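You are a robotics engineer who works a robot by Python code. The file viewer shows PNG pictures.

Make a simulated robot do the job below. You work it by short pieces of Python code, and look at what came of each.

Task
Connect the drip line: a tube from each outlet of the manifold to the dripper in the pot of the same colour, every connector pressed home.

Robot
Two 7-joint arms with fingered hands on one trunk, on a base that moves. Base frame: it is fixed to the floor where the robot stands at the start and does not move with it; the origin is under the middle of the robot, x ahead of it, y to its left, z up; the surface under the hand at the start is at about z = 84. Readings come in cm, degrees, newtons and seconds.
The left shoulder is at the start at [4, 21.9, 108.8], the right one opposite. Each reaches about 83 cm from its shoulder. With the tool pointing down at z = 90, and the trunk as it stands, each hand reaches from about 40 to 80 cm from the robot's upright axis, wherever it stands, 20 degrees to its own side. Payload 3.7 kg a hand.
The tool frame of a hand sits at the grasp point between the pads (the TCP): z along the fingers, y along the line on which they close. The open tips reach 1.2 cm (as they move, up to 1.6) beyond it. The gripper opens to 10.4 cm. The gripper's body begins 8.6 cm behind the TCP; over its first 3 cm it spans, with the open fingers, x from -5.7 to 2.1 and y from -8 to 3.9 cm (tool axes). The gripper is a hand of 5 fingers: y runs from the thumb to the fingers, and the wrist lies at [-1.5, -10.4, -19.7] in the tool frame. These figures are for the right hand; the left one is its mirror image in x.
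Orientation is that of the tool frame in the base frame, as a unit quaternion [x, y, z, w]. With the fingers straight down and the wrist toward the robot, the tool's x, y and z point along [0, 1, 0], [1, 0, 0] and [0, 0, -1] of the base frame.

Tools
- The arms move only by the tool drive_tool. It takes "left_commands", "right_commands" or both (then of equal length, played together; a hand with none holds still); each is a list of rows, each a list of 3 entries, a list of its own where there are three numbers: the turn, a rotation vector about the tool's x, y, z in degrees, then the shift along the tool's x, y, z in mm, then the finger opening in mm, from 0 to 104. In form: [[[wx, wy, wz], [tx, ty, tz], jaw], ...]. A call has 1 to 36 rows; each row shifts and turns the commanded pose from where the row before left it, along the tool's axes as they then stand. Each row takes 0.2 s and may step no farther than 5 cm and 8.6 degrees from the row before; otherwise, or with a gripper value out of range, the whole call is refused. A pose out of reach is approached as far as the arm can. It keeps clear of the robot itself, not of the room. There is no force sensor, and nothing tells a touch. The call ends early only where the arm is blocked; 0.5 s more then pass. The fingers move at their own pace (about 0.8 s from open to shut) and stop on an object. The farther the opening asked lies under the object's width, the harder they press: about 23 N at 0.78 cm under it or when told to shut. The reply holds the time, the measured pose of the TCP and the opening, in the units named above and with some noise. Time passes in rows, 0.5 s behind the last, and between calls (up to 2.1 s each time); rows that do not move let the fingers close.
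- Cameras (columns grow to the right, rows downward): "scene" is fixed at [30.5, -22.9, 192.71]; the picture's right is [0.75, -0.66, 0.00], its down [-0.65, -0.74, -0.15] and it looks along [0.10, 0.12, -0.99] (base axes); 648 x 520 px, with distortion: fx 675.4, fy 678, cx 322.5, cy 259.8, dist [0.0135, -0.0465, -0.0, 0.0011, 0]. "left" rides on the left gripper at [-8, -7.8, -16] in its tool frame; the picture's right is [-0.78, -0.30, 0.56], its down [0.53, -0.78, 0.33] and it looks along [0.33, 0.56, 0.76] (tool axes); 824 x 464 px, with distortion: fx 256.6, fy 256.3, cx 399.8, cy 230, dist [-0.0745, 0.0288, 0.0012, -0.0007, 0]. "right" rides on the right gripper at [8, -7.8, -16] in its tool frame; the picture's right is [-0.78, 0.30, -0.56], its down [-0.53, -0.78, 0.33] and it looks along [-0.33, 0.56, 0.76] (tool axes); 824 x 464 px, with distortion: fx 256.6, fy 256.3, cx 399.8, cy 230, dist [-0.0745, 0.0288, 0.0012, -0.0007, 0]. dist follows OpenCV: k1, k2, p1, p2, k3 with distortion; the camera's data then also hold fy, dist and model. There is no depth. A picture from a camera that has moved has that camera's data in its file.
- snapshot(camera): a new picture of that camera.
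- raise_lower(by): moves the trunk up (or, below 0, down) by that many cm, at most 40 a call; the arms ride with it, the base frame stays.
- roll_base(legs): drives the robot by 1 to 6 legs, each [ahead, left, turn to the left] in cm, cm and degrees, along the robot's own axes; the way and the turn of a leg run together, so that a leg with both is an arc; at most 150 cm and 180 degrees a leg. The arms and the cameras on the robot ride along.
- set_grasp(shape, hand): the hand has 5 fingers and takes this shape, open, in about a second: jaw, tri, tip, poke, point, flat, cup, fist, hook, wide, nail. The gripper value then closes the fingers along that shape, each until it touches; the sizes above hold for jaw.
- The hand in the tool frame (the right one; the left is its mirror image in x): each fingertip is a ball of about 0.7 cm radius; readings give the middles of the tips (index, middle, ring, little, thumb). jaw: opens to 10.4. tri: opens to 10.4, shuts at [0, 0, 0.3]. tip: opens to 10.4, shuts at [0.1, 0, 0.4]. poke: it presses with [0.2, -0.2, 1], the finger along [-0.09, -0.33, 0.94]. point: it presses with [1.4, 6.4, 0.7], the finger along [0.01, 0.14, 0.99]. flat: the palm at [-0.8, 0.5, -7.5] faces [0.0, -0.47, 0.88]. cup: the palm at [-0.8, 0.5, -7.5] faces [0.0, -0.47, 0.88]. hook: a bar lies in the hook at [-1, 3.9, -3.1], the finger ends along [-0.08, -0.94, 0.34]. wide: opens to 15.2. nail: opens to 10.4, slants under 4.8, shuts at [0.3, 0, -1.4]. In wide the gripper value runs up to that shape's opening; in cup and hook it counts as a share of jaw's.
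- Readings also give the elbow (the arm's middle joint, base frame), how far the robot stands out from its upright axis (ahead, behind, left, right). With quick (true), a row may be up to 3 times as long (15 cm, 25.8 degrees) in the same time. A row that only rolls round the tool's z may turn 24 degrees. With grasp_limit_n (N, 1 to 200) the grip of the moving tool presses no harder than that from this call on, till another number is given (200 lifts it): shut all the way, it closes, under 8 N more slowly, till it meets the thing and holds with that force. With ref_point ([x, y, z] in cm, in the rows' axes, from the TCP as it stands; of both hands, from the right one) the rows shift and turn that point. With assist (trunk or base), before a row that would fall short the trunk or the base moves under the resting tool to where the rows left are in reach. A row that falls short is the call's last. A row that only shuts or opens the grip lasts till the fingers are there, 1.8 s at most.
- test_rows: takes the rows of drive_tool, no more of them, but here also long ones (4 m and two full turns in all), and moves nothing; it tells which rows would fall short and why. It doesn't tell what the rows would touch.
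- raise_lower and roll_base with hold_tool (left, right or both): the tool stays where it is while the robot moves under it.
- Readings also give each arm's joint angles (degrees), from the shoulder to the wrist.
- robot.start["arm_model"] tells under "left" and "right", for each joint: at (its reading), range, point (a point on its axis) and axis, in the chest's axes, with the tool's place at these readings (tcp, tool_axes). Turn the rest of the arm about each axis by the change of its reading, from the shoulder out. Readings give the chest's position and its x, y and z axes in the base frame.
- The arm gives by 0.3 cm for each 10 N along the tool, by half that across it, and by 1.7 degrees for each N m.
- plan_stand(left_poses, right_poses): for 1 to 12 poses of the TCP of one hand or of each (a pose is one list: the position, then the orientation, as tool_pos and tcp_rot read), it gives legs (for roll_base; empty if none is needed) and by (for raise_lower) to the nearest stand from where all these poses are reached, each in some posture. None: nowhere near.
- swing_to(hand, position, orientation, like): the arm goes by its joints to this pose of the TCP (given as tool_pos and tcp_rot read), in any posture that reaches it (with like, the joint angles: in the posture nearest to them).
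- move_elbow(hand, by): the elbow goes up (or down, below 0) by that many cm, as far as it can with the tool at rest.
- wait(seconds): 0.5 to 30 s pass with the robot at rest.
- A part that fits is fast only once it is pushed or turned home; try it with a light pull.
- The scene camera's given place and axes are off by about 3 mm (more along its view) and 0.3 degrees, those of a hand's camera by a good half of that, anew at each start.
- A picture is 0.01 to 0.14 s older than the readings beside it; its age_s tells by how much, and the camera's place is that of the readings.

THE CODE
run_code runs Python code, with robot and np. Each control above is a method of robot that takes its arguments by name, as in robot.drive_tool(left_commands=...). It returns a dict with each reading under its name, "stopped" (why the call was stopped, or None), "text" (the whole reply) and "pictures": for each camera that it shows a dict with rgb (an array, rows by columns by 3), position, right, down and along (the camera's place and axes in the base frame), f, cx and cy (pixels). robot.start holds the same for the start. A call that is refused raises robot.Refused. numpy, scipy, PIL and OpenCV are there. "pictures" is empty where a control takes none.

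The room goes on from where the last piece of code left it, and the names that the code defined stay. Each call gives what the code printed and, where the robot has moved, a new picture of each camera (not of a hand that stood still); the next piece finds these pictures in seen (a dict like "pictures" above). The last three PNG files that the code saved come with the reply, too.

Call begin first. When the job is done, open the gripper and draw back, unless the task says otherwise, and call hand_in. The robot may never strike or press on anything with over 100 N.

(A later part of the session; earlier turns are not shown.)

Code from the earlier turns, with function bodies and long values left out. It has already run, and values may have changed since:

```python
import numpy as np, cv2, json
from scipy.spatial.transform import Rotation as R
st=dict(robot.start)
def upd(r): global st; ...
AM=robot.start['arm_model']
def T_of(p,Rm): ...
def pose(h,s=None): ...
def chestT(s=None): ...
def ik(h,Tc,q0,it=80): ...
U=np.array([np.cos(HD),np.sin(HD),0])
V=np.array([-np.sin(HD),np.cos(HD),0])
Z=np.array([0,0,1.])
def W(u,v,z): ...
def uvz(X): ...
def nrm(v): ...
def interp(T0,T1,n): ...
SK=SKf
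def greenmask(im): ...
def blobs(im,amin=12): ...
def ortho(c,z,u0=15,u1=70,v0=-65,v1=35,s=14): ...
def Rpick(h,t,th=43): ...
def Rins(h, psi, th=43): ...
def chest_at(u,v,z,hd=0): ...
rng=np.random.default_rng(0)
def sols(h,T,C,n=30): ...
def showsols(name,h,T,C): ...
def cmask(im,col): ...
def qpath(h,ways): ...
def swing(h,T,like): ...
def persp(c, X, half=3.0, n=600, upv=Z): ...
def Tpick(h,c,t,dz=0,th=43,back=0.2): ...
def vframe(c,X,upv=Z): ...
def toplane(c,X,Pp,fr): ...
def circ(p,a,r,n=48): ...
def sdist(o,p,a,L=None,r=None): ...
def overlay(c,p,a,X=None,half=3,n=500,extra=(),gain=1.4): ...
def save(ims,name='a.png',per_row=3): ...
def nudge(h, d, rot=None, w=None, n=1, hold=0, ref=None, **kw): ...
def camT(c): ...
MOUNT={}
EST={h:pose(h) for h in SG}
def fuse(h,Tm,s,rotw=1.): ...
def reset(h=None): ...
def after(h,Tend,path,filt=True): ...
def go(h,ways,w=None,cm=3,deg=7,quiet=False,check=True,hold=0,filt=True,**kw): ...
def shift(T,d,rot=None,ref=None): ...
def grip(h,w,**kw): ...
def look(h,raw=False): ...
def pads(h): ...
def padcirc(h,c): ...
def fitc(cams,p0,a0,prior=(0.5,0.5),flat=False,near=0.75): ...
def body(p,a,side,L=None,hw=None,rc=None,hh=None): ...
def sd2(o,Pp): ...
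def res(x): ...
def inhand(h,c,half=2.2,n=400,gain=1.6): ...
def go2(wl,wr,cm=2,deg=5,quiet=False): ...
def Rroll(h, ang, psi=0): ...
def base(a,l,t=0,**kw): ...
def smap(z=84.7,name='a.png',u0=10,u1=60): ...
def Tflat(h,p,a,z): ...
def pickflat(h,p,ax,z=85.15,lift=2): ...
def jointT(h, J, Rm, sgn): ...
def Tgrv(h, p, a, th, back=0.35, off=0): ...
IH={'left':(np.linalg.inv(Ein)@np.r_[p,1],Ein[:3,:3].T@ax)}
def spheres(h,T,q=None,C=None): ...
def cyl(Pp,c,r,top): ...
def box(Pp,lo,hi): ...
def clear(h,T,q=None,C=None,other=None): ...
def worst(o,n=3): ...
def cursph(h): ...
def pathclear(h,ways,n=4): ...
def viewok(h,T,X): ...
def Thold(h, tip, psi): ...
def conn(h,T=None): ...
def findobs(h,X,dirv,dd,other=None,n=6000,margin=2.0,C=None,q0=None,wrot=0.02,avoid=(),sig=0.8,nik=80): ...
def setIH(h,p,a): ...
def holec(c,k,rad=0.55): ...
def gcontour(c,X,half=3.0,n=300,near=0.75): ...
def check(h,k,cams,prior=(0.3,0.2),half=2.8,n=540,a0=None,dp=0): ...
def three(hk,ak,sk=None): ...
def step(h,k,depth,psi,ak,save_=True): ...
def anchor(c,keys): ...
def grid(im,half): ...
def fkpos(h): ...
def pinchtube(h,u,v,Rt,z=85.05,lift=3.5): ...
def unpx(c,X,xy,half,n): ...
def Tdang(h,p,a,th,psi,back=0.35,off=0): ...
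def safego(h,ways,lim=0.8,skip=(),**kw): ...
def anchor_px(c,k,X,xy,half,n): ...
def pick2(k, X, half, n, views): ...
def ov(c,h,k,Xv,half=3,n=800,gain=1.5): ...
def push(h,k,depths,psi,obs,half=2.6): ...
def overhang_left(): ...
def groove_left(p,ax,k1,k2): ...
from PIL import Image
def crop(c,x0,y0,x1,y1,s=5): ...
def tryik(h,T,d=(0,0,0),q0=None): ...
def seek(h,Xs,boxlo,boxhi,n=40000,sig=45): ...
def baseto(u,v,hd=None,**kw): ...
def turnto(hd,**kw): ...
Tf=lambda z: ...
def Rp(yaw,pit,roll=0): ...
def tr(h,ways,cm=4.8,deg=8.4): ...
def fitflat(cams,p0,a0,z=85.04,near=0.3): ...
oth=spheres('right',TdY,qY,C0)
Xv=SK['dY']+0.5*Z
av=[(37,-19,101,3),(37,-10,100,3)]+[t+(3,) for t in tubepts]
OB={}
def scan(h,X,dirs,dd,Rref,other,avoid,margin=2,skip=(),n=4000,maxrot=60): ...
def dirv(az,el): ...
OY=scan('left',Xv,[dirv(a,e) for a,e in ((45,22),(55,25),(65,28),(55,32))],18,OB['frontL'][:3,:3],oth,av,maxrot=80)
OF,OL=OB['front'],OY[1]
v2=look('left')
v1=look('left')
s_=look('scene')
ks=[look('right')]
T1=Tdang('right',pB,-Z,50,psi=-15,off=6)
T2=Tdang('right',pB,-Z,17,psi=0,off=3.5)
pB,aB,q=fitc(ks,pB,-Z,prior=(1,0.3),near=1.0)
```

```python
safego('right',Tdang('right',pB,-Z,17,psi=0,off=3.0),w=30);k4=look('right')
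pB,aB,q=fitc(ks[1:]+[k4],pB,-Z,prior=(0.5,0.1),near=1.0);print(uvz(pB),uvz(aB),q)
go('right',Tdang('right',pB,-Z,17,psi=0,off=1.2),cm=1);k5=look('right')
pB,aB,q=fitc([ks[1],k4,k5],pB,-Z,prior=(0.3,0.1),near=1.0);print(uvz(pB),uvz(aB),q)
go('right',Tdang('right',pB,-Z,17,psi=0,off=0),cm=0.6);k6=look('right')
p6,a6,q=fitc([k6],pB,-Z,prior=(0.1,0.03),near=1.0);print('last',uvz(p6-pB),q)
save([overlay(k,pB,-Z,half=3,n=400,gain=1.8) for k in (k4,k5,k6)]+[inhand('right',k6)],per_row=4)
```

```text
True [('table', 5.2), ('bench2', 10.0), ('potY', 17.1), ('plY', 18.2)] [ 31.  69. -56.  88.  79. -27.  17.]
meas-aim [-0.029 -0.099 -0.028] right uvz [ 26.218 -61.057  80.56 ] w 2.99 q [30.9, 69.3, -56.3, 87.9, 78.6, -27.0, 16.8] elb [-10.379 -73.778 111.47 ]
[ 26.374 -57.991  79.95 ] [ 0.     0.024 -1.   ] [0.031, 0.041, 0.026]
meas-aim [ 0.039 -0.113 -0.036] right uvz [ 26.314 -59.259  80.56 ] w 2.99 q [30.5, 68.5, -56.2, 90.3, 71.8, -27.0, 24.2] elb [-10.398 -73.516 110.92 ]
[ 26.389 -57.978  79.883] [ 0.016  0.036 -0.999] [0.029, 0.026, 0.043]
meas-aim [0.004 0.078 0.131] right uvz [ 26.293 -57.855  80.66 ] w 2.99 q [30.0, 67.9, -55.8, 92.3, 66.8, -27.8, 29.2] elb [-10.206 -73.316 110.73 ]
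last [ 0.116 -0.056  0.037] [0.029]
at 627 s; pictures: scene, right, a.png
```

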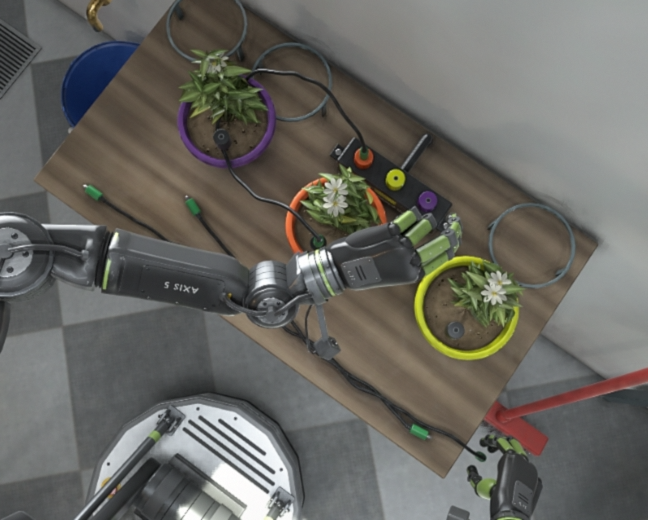

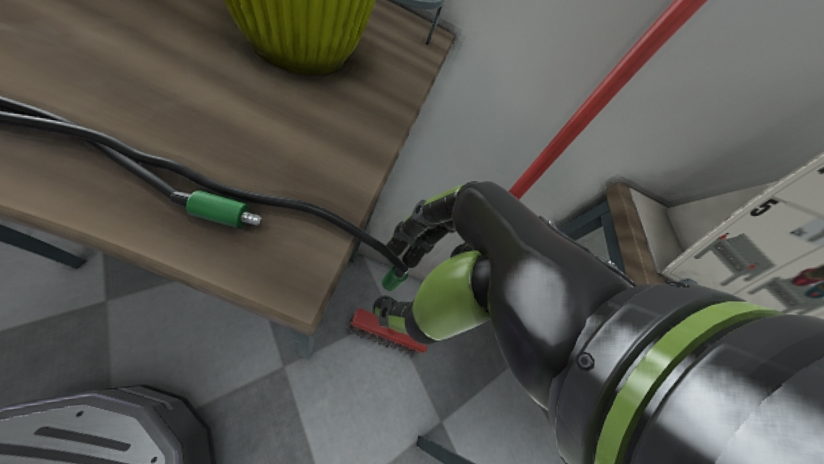

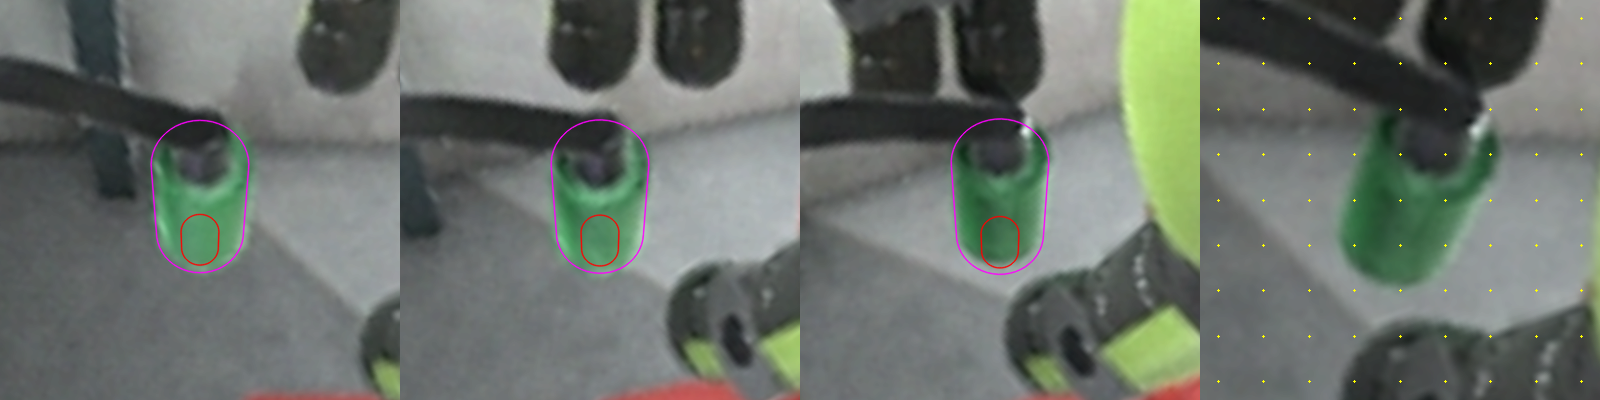

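```python
grip('right',18);grip('right',0,grasp_limit_n=10);setIH('right',p6,-Z)
f=st['right_fingertips'];print(f)
ims=[inhand('right',look('right'))]
if 0.6<f[0][1]<1.3 and 0.6<f[1][1]<1.3 and st['right_width']>0.45:
    T0=EST['right']
    go('right',[shift(T0,W(0,-0.5,7)),Thold('right',W(32,-52,98),-5),Thold('right',SK['dY']+W(-1,-3,2.5),-10),Thold('right',SK['dY']+1.0*Z,-10)],cm=2.5)
    print(st['right_fingertips'])
    v2=look('left');c3=look('right');ims.append(inhand('right',c3))
    go('left',[shift(OF,W(0,0,4)),OF],quiet=True);v1=look('left');s_=look('scene')
    save([ov(v1,'right','dY',Xv),ov(v2,'right','dY',Xv)],'b.png');save(ims+[ov(c3,'right','dY',Xv,n=400),ov(s_,'right','dY',Xv,n=400)],per_row=4)
else: save(ims)
```

```text
right width 1.72 tips [0.74, 1.22, 0.28] [0.04, -0.99, 0.07]
right width 1.45 tips [0.95, 1.08, 0.26] [0.04, -0.99, 0.07]
IH (array([-0.301,  0.241,  0.583]), array([-0.293, -0.001,  0.956])) theta 17.058663538043557
[[0.95, 1.08, 0.26], [-0.87, 1.2, 0.38], [-2.52, -0.57, -6.42], [-3.68, -0.62, -6.85], [0.04, -0.99, 0.07]]
meas-aim [-0.047  0.175  0.062] right uvz [ 37.781 -40.818 102.45 ] w 1.28 q [64.7, 41.7, -54.1, 95.9, 50.2, -75.2, 59.8] elb [  4.81  -64.448 111.95 ]
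[[0.88, 0.95, 0.24], [-0.87, 1.06, 0.3], [-2.54, -0.5, -6.53], [-3.72, -0.59, -6.97], [0.17, -0.83, 0.1]]
at 636 s; pictures: scene, right, left, b.png, a.png
```

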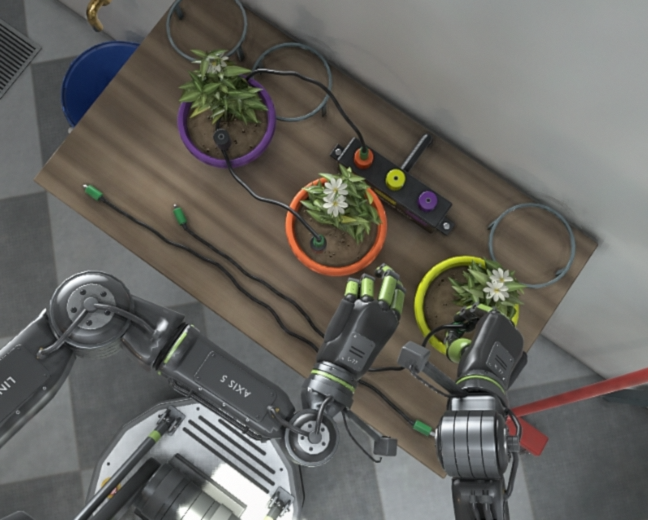

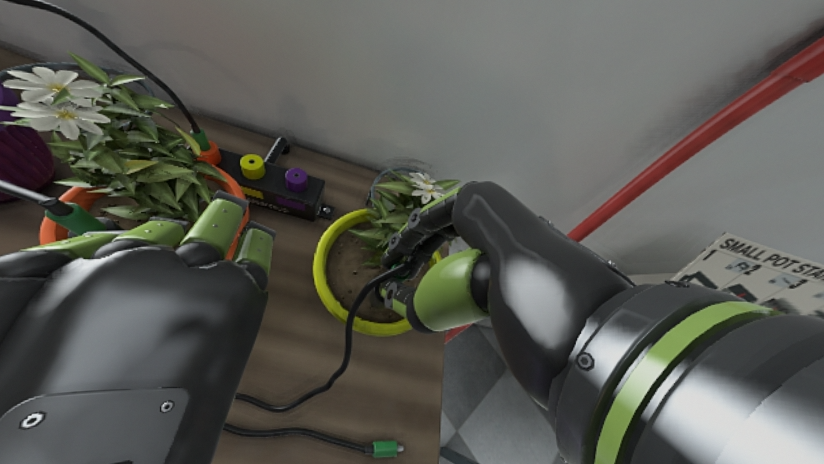

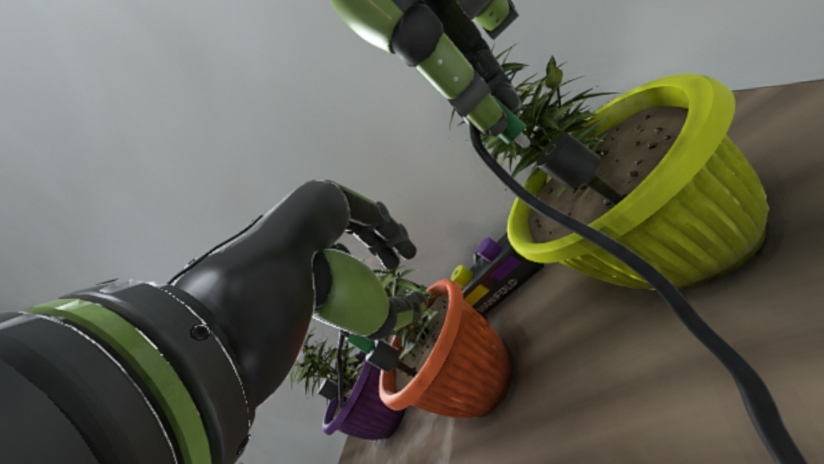

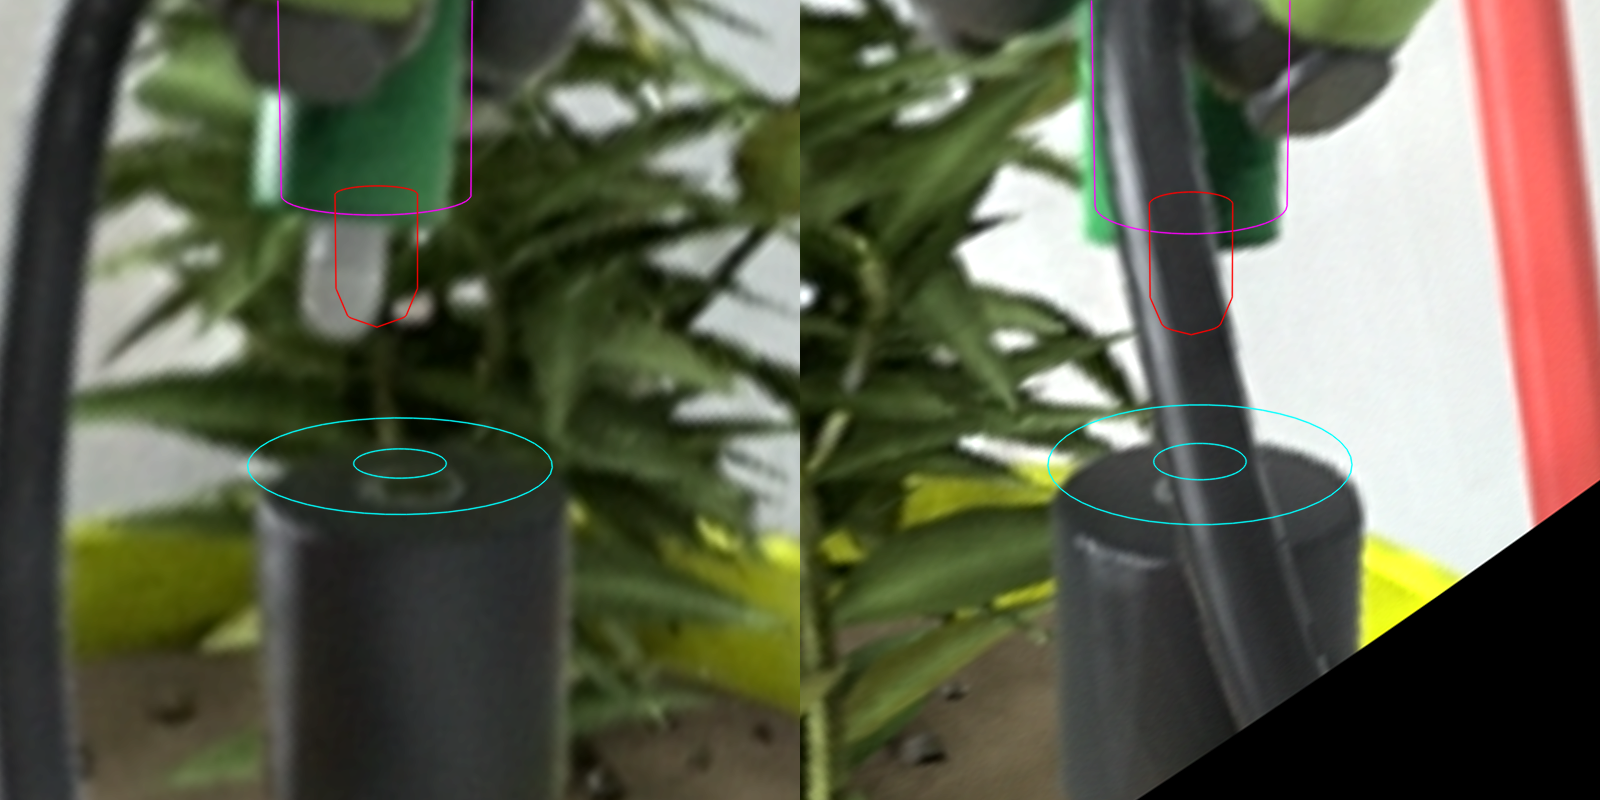

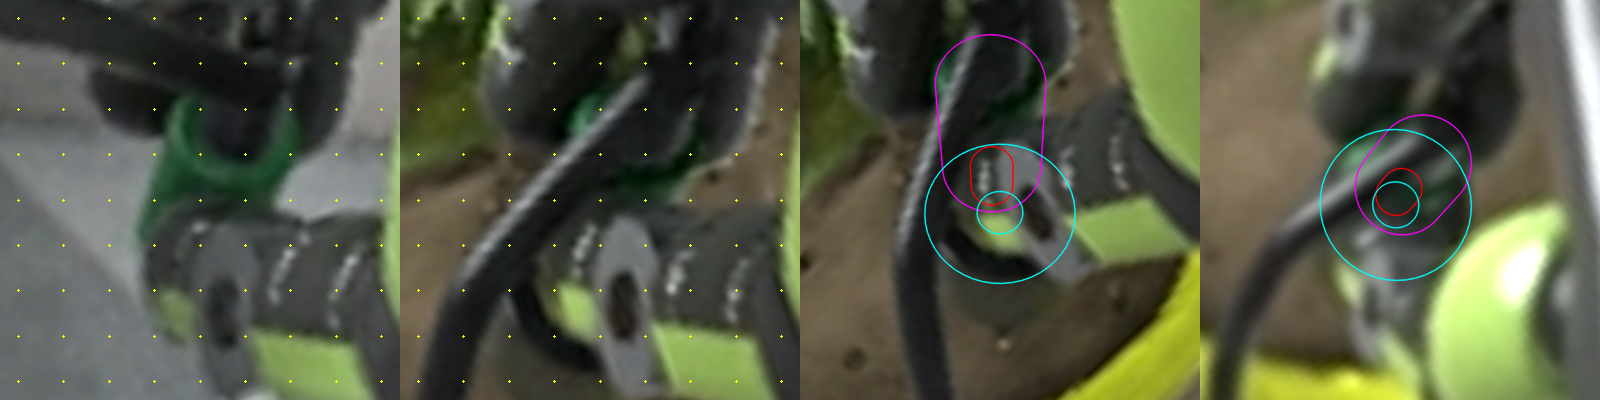

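```python
p_,a_=pick2('dY',Xv,3,800,[(v1,(412,489),(343,340),(363,20)),(v2,(409.5,492),(388,352),(375.5,20))])
setIH('right',p_,a_)
go('right',Thold('right',SK['dY']+0.45*Z,-10),cm=0.6)
v1=look('left')
OL2=R_=None
OL2=interp(OF,OL,4)[2]
go('left',shift(OL2,W(0,0,1.5)),quiet=True);v2=look('left')
print(st['right_fingertips'],uvz(v2['position']))
save([ov(v1,'right','dY',Xv),ov(v2,'right','dY',Xv)],'b.png')
```

```text
tip-socket [-0.233  0.504  1.283] axis [-0.108  0.07  -0.992] [0.05 0.05]
IH (array([-0.078,  0.295,  0.464]), array([-0.241, -0.122,  0.963])) theta 14.032977698990988
meas-aim [-0.068 -0.077 -0.062] right uvz [ 37.626 -41.203 101.56 ] w 1.28 q [61.8, 43.2, -56.0, 101.1, 40.6, -72.8, 63.5] elb [  4.027 -65.133 111.35 ]
[[0.88, 0.95, 0.24], [-0.87, 1.06, 0.3], [-2.54, -0.5, -6.53], [-3.72, -0.59, -6.97], [0.17, -0.83, 0.1]] [ 24.056 -31.912 106.703]
at 639 s; pictures: scene, right, left, b.png
```

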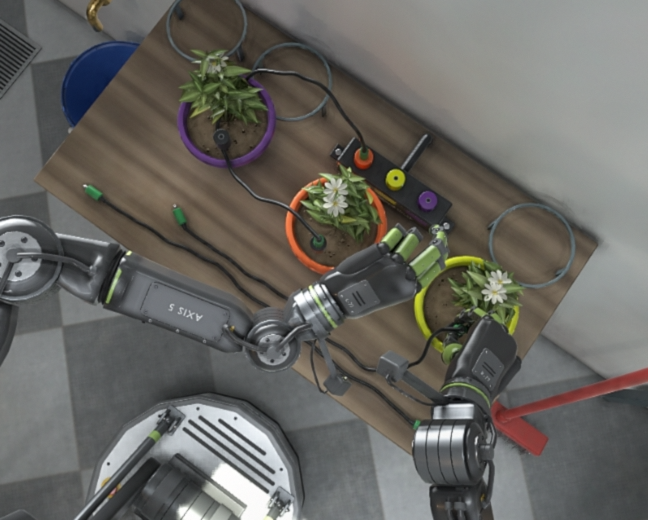

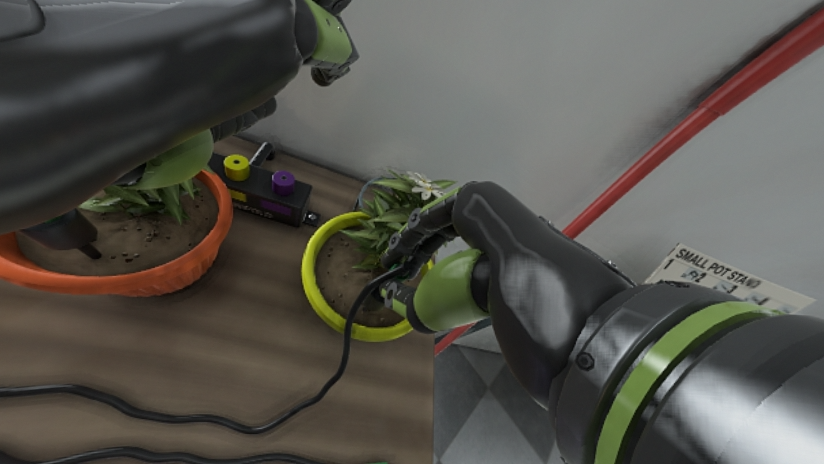

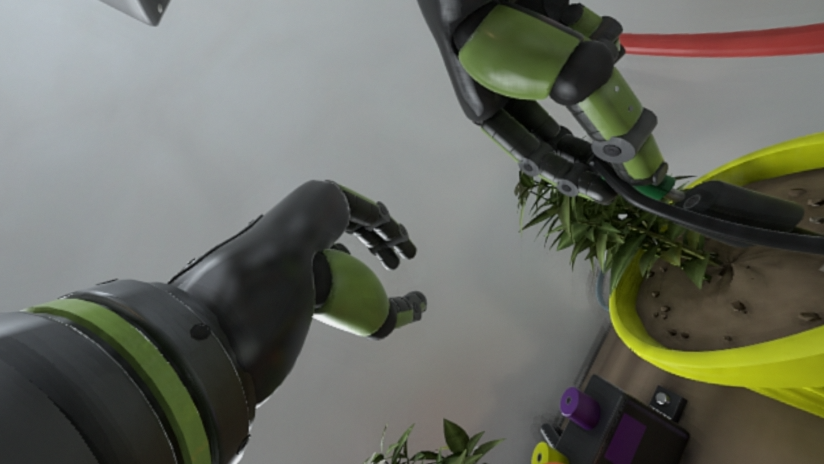

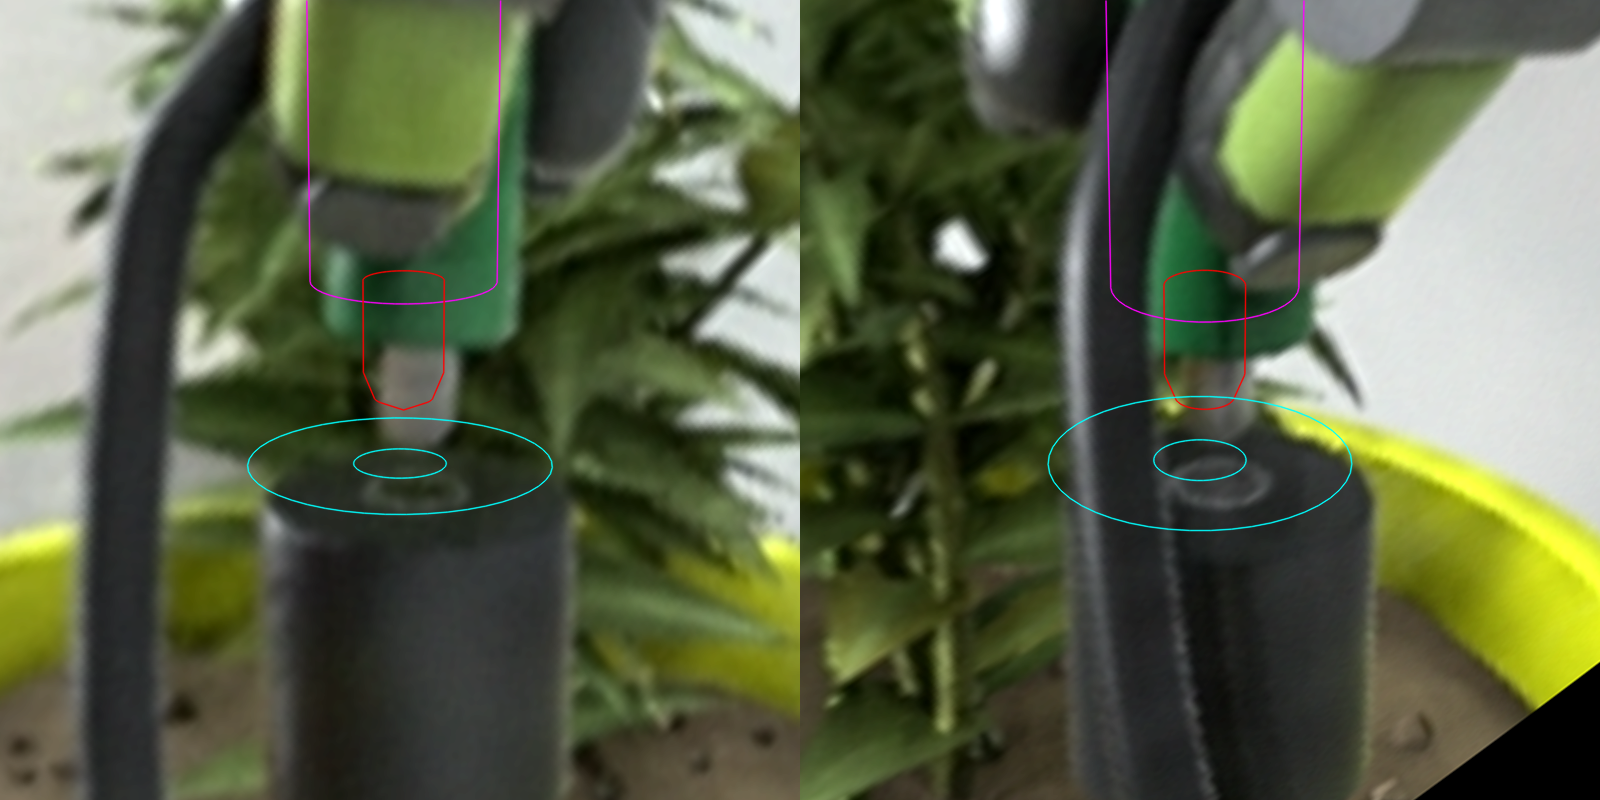

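```python
go('left',OF,quiet=True);v1=look('left')
push('right','dY',[0.0,0.4],-10,v1)
e=uvz(pose('right')[:3,3]-EST['right'][:3,3])
if e[2]<0.3:
    im0=np.array(Image.open('a.png'))
    grip('right',0,grasp_limit_n=19)
    push('right','dY',[0.9,1.4,1.8,2.1],-10,v1)
    Image.fromarray(im0).save('b.png')
```

```text
aim 0.00 give [-0.11 -0.06 -0.03] cam give -0.09 hand depth 0.06 fk [ 37.62 -41.09 101.25] [0.88, 0.95, 0.24] [-0.87, 1.06, 0.3] [0.17, -0.83, 0.1]
aim 0.40 give [ 0.18 -0.09  0.13] cam give 0.08 hand depth 0.29 fk [ 37.5  -41.2  101.06] [0.88, 0.95, 0.24] [-0.87, 1.06, 0.3] [0.17, -0.83, 0.1]
right width 1.15 tips [0.88, 0.95, 0.24] [0.1, -0.86, 0.12]
aim 0.90 give [-0.02 -0.01  0.47] cam give 0.30 hand depth 0.51 fk [ 37.53 -41.2  100.74] [0.88, 0.95, 0.24] [-0.97, 1.22, 0.31] [0.12, -0.63, 0.14]
aim 1.40 give [-0.   -0.07  0.78] cam give 0.64 hand depth 0.69 fk [ 37.66 -41.11 100.73] [0.88, 0.95, 0.24] [-0.97, 1.22, 0.31] [0.12, -0.58, -0.04]
aim 1.80 give [0.04 0.01 0.93] cam give 0.83 hand depth 0.92 fk [ 37.65 -41.1  100.57] [0.88, 0.95, 0.24] [-0.97, 1.22, 0.31] [0.12, -0.58, -0.04]
aim 2.10 give [0.16 0.04 1.21] cam give 1.08 hand depth 0.95 fk [ 37.58 -41.13 100.48] [0.88, 0.95, 0.24] [-0.97, 1.22, 0.31] [0.26, -0.5, 0.02]
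at 649 s; pictures: scene, right, left, a.png, b.png
```

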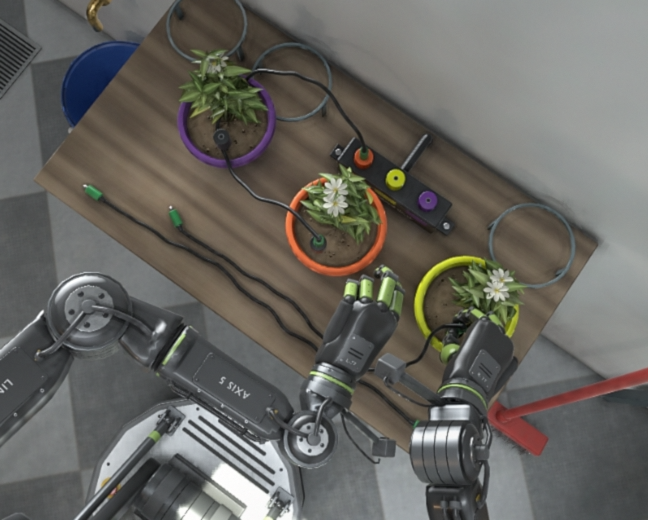

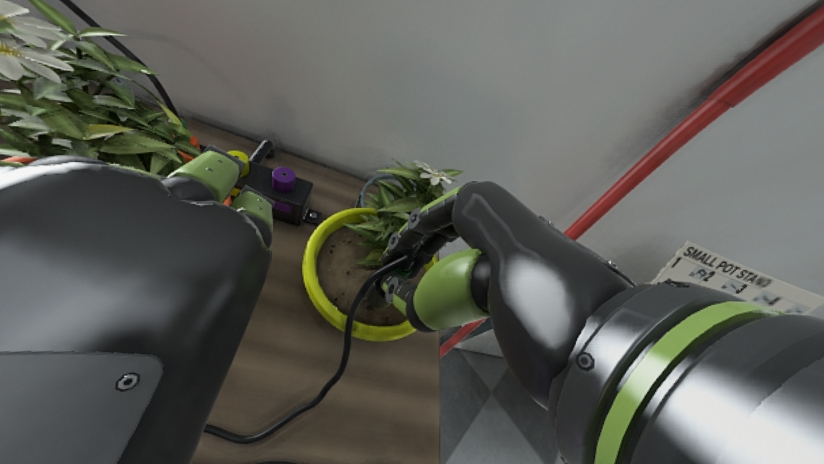

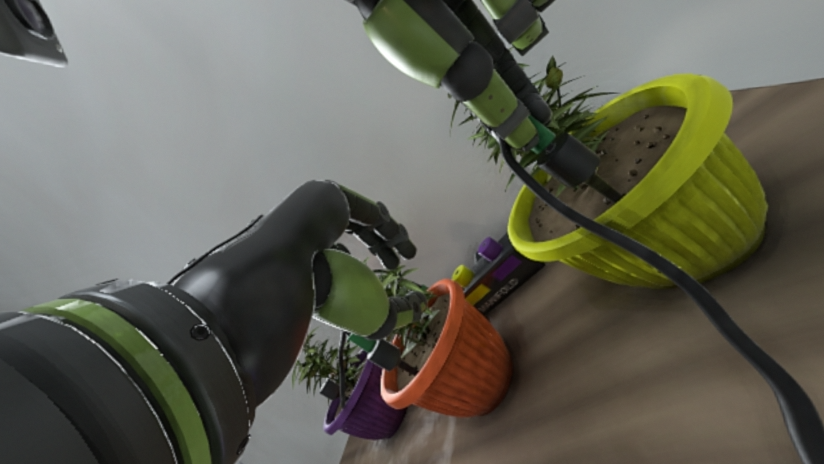

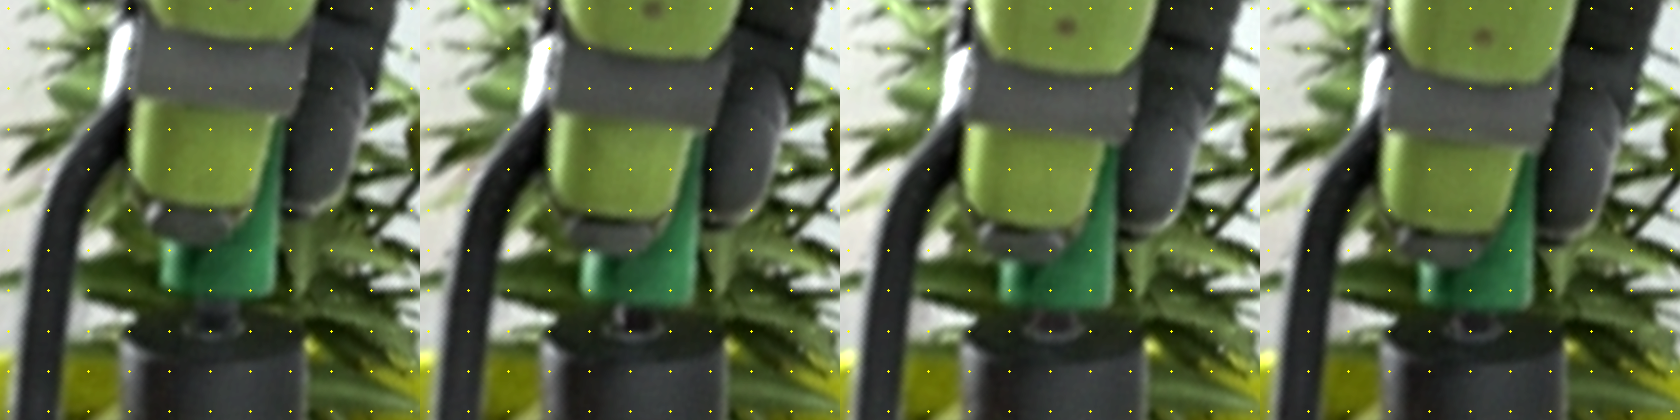

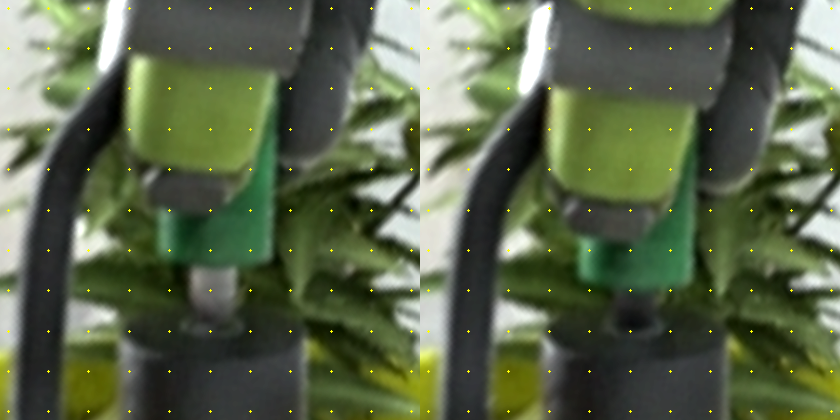

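```python
grip('right',0,grasp_limit_n=24)
push('right','dY',[2.35,2.6],-10,v1)
```

```text
right width 1.17 tips [0.93, 0.85, 0.27] [0.33, -0.44, -0.06]
aim 2.35 give [-0.12  0.05  1.34] cam give 1.01 hand depth 1.17 fk [ 37.49 -41.28 100.22] [0.93, 0.85, 0.27] [-0.87, 1.24, 0.39] [0.33, -0.44, -0.06]
aim 2.60 give [-0.11  0.06  1.56] cam give 1.33 hand depth 1.15 fk [ 37.75 -41.29 100.17] [0.93, 0.85, 0.27] [-0.87, 1.24, 0.39] [0.33, -0.44, -0.06]
at 651 s; pictures: scene, a.png
```

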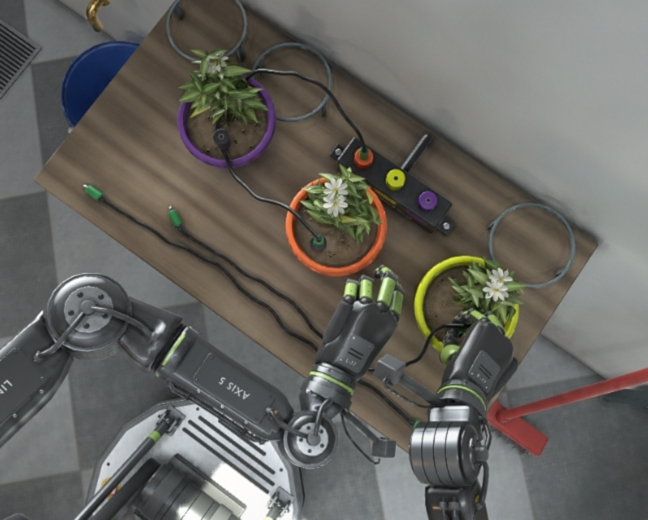

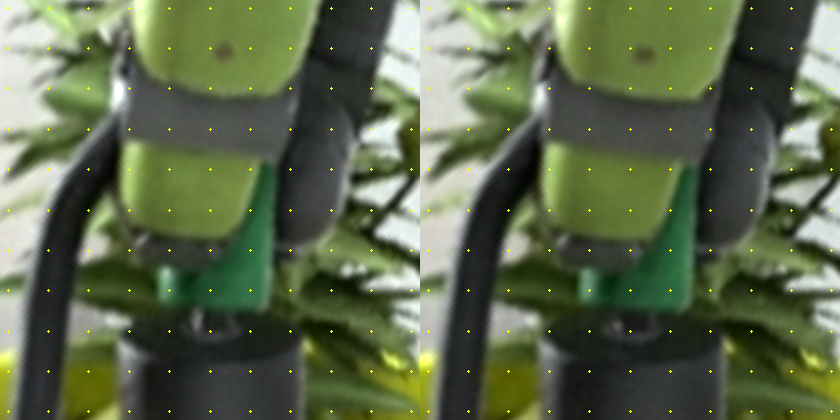

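```python
go('left',[shift(OF,W(0,0,4)),OL],quiet=True);w1=look('left')
go('right',Thold('right',SK['dY']-1.2*Z,-10),cm=0.5,filt=False,check=False);grip('right',0,grasp_limit_n=12)
w2=look('left');s_=look('scene');print(st['right_fingertips'])
X2=SK['dY']+1.2*Z
save([grid(overlay(c,None,None,X=X2,half=3,n=700,gain=1.7),3) for c in (w1,w2)],'b.png')
```

```text
meas-aim [-0.027  0.006  0.108] right uvz [ 37.667 -41.12  100.08 ] w 1.06 q [61.0, 43.5, -57.3, 101.0, 39.4, -70.9, 64.3] elb [  3.704 -65.322 110.79 ]
right width 0.89 tips [0.93, 0.85, 0.27] [0.31, -0.47, 0.01]
[[0.93, 0.85, 0.27], [-0.97, 1.26, 0.4], [-2.54, -0.5, -6.53], [-3.72, -0.59, -6.97], [0.31, -0.47, 0.01]]
at 656 s; pictures: scene, left, b.png
```

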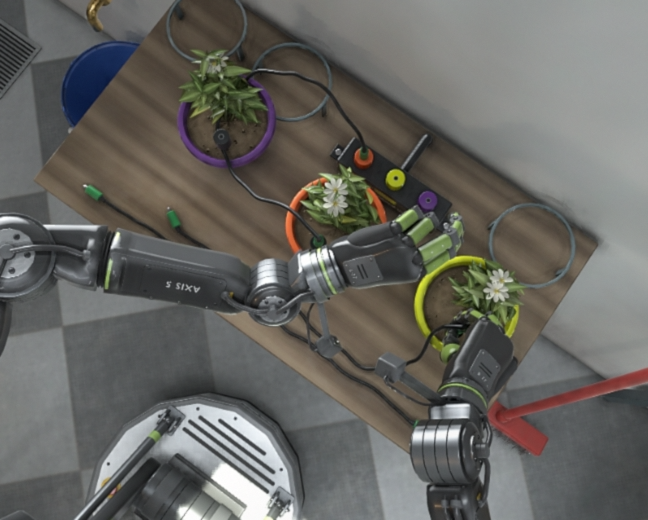

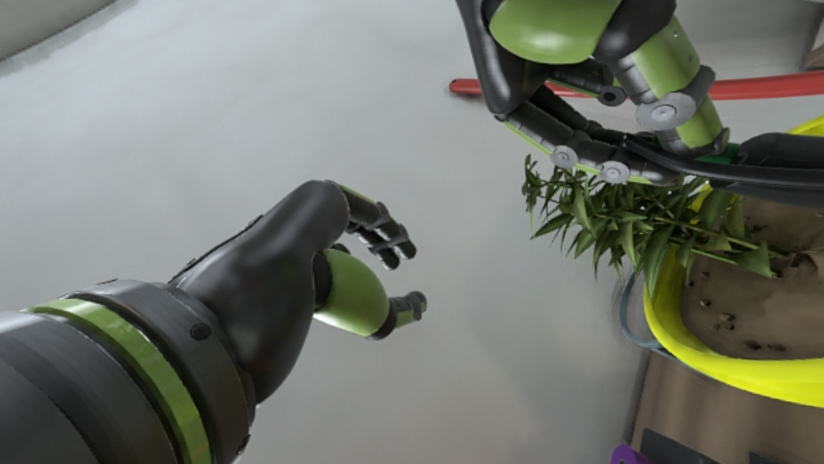

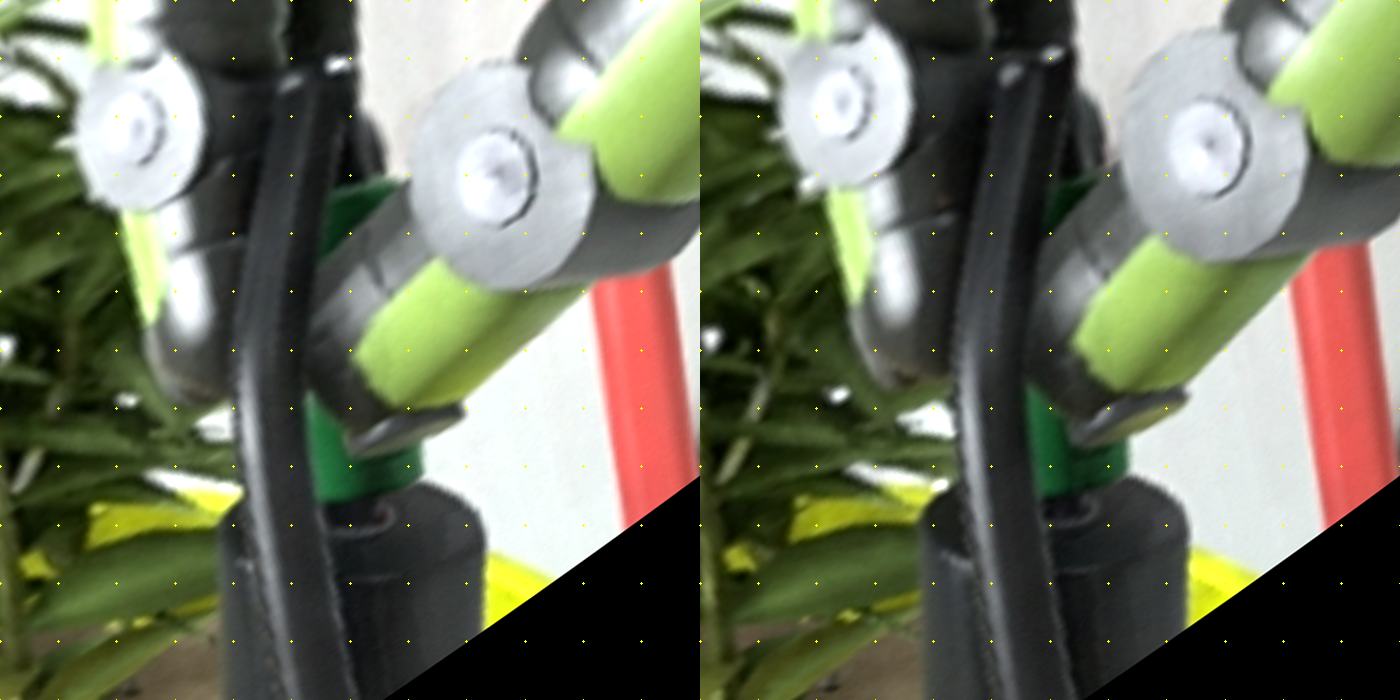

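```python
grip('right',22,grasp_limit_n=200)
w2=look('left');c3=look('right');s_=look('scene')
save([grid(overlay(c,None,None,X=X2,half=3,n=540,gain=1.7),3) for c in (w2,c3,s_)],'b.png')
```

```text
right width 2.3 tips [0.89, 1.83, 0.41] [0.03, -2.04, 0.29]
at 657 s; pictures: scene, right, b.png
```

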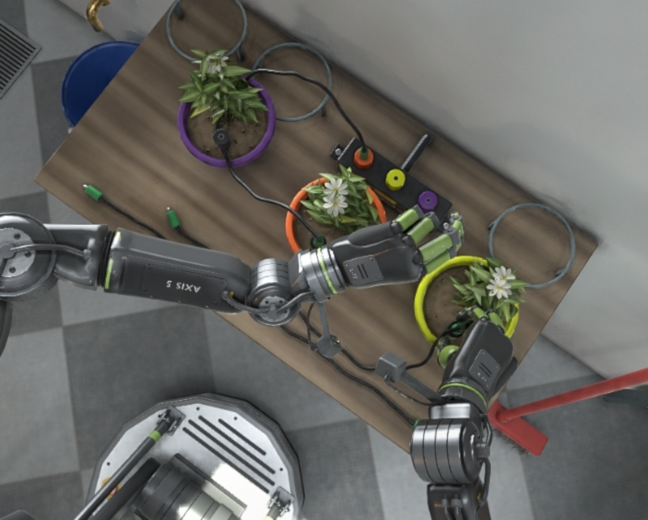

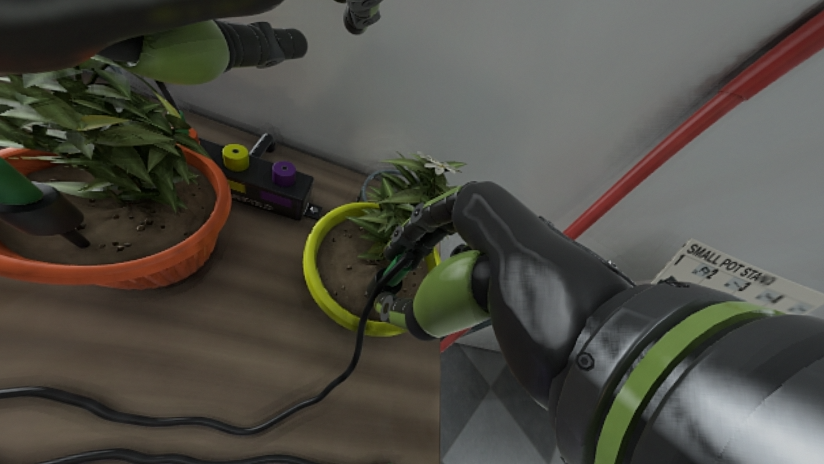

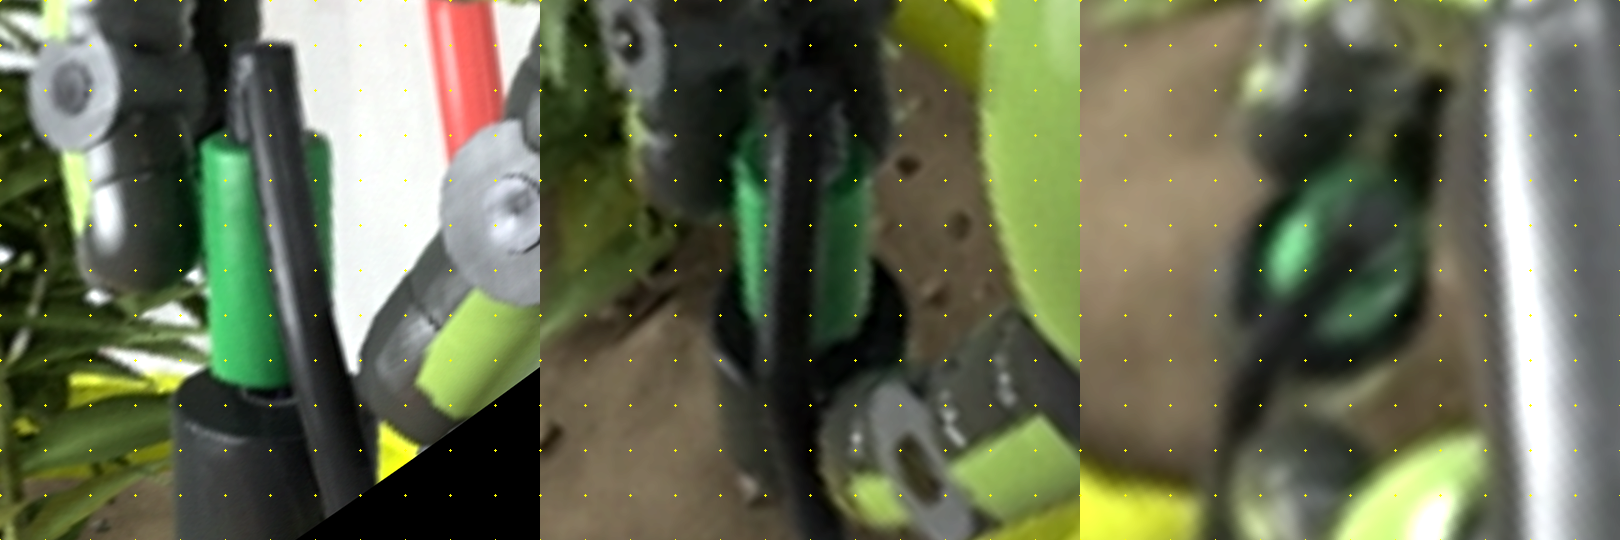

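```python
IH['right']=(np.array([-0.12,0.3,0.6]),nrm(np.array([-0.09,-0.10,0.99])))
Tg=Thold('right',SK['dY']-0.62*Z,35)
safego('right',[Thold('right',SK['dY']-0.3*Z,-10),Tg],w=26,skip=('plY','plO'),lim=0.0,cm=1,deg=5)
c3=look('right');w2=look('left');s_=look('scene')
p_,a_=conn('right')
p6,a6,q=fitc([c3],p_,a_,prior=(0.15,0.02),near=1.0);print('own',uvz(p6-p_),q)
save([overlay(c,p_,a_,half=3,n=540,gain=1.7) for c in (w2,c3,s_)],'b.png')
```

```text
True [('dY', 0.9), ('potY', 4.4), ('arm', 5.2), ('potO', 13.8)] [ 67.  44. -58.  85.  77. -60.  -0.]
meas-aim [-0.045  0.059  0.052] right uvz [ 37.668 -41.244 100.75 ] w 2.52 q [66.2, 44.0, -57.3, 85.4, 76.4, -60.9, 0.4] elb [  4.215 -65.549 113.01 ]
own [ 0.094 -0.114  0.114] [0.019]
at 660 s; pictures: scene, right, b.png
```

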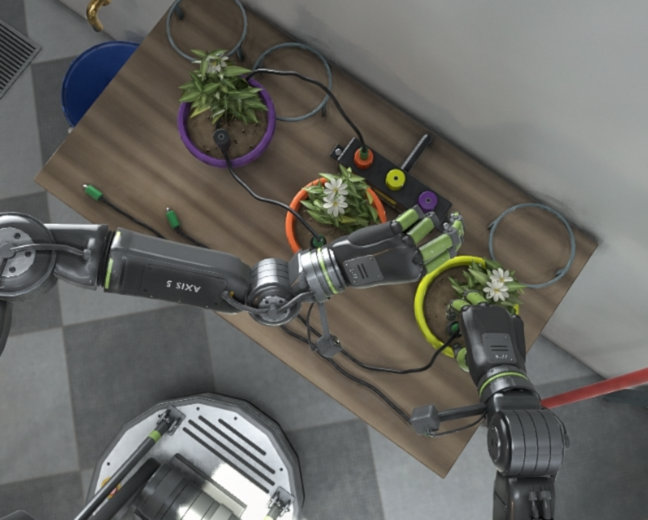

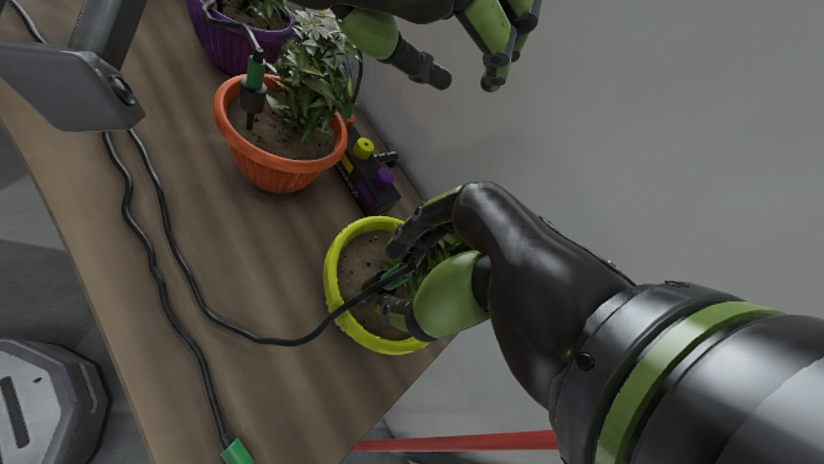

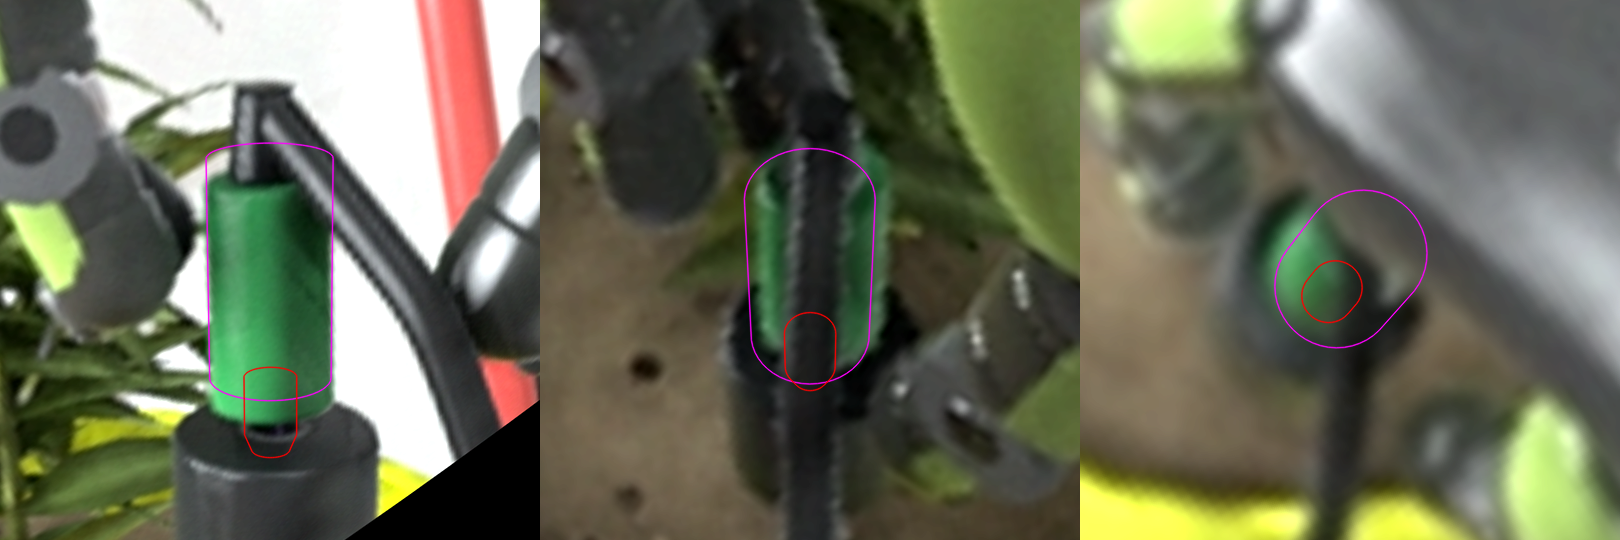

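```python
SK['dY']=SK['dY']+W(0.09,-0.11,0)
go('right',Thold('right',SK['dY']-0.62*Z,35),cm=0.5,quiet=True,filt=False,check=False)
grip('right',18,grasp_limit_n=10);grip('right',0,grasp_limit_n=10);upd(robot.wait(seconds=0.5));print(st['right_fingertips'],uvz(pose('right')[:3,3]-EST['right'][:3,3]))
f=st['right_fingertips']
if abs(f[0][1]-f[1][1])<0.4 and abs(f[4][0])<0.25:
    grip('right',0,grasp_limit_n=18)
    push('right','dY',[1.1,1.5,1.8,2.05],35,w2)
```

```text
right width 1.73 tips [0.71, 1.52, 0.23] [0.05, -0.89, 0.2]
right width 1.52 tips [0.87, 1.32, 0.35] [0.05, -0.89, 0.2]
[[0.92, 1.35, 0.47], [-0.88, 1.29, 0.33], [-2.51, -0.57, -6.48], [-3.73, -0.64, -7.09], [0.03, -0.9, 0.06]] [-0.035 -0.01   0.042]
right width 1.22 tips [0.9, 1.2, 0.3] [0.09, -0.74, 0.09]
aim 1.10 give [-0.03 -0.04  0.43] cam give 0.31 hand depth 0.73 fk [ 37.75 -41.5  100.71] [0.93, 1.21, 0.49] [-0.89, 1.18, 0.23] [0.05, -0.68, 0.11]
aim 1.50 give [ 0.06 -0.06  0.65] cam give 0.63 hand depth 0.86 fk [ 37.81 -41.42 100.67] [0.93, 1.21, 0.49] [-1.03, 1.1, 0.35] [0.16, -0.63, 0.12]
aim 1.80 give [-0.   -0.09  0.67] cam give 0.67 hand depth 1.13 fk [ 37.78 -41.34 100.45] [0.93, 1.21, 0.49] [-1.03, 1.1, 0.35] [0.16, -0.63, 0.12]
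aim 2.05 give [-0.03 -0.1   0.87] cam give 0.94 hand depth 1.14 fk [ 37.77 -41.42 100.39] [0.93, 1.21, 0.49] [-1.03, 1.1, 0.35] [0.16, -0.63, 0.12]
at 667 s; pictures: scene, right, a.png
```

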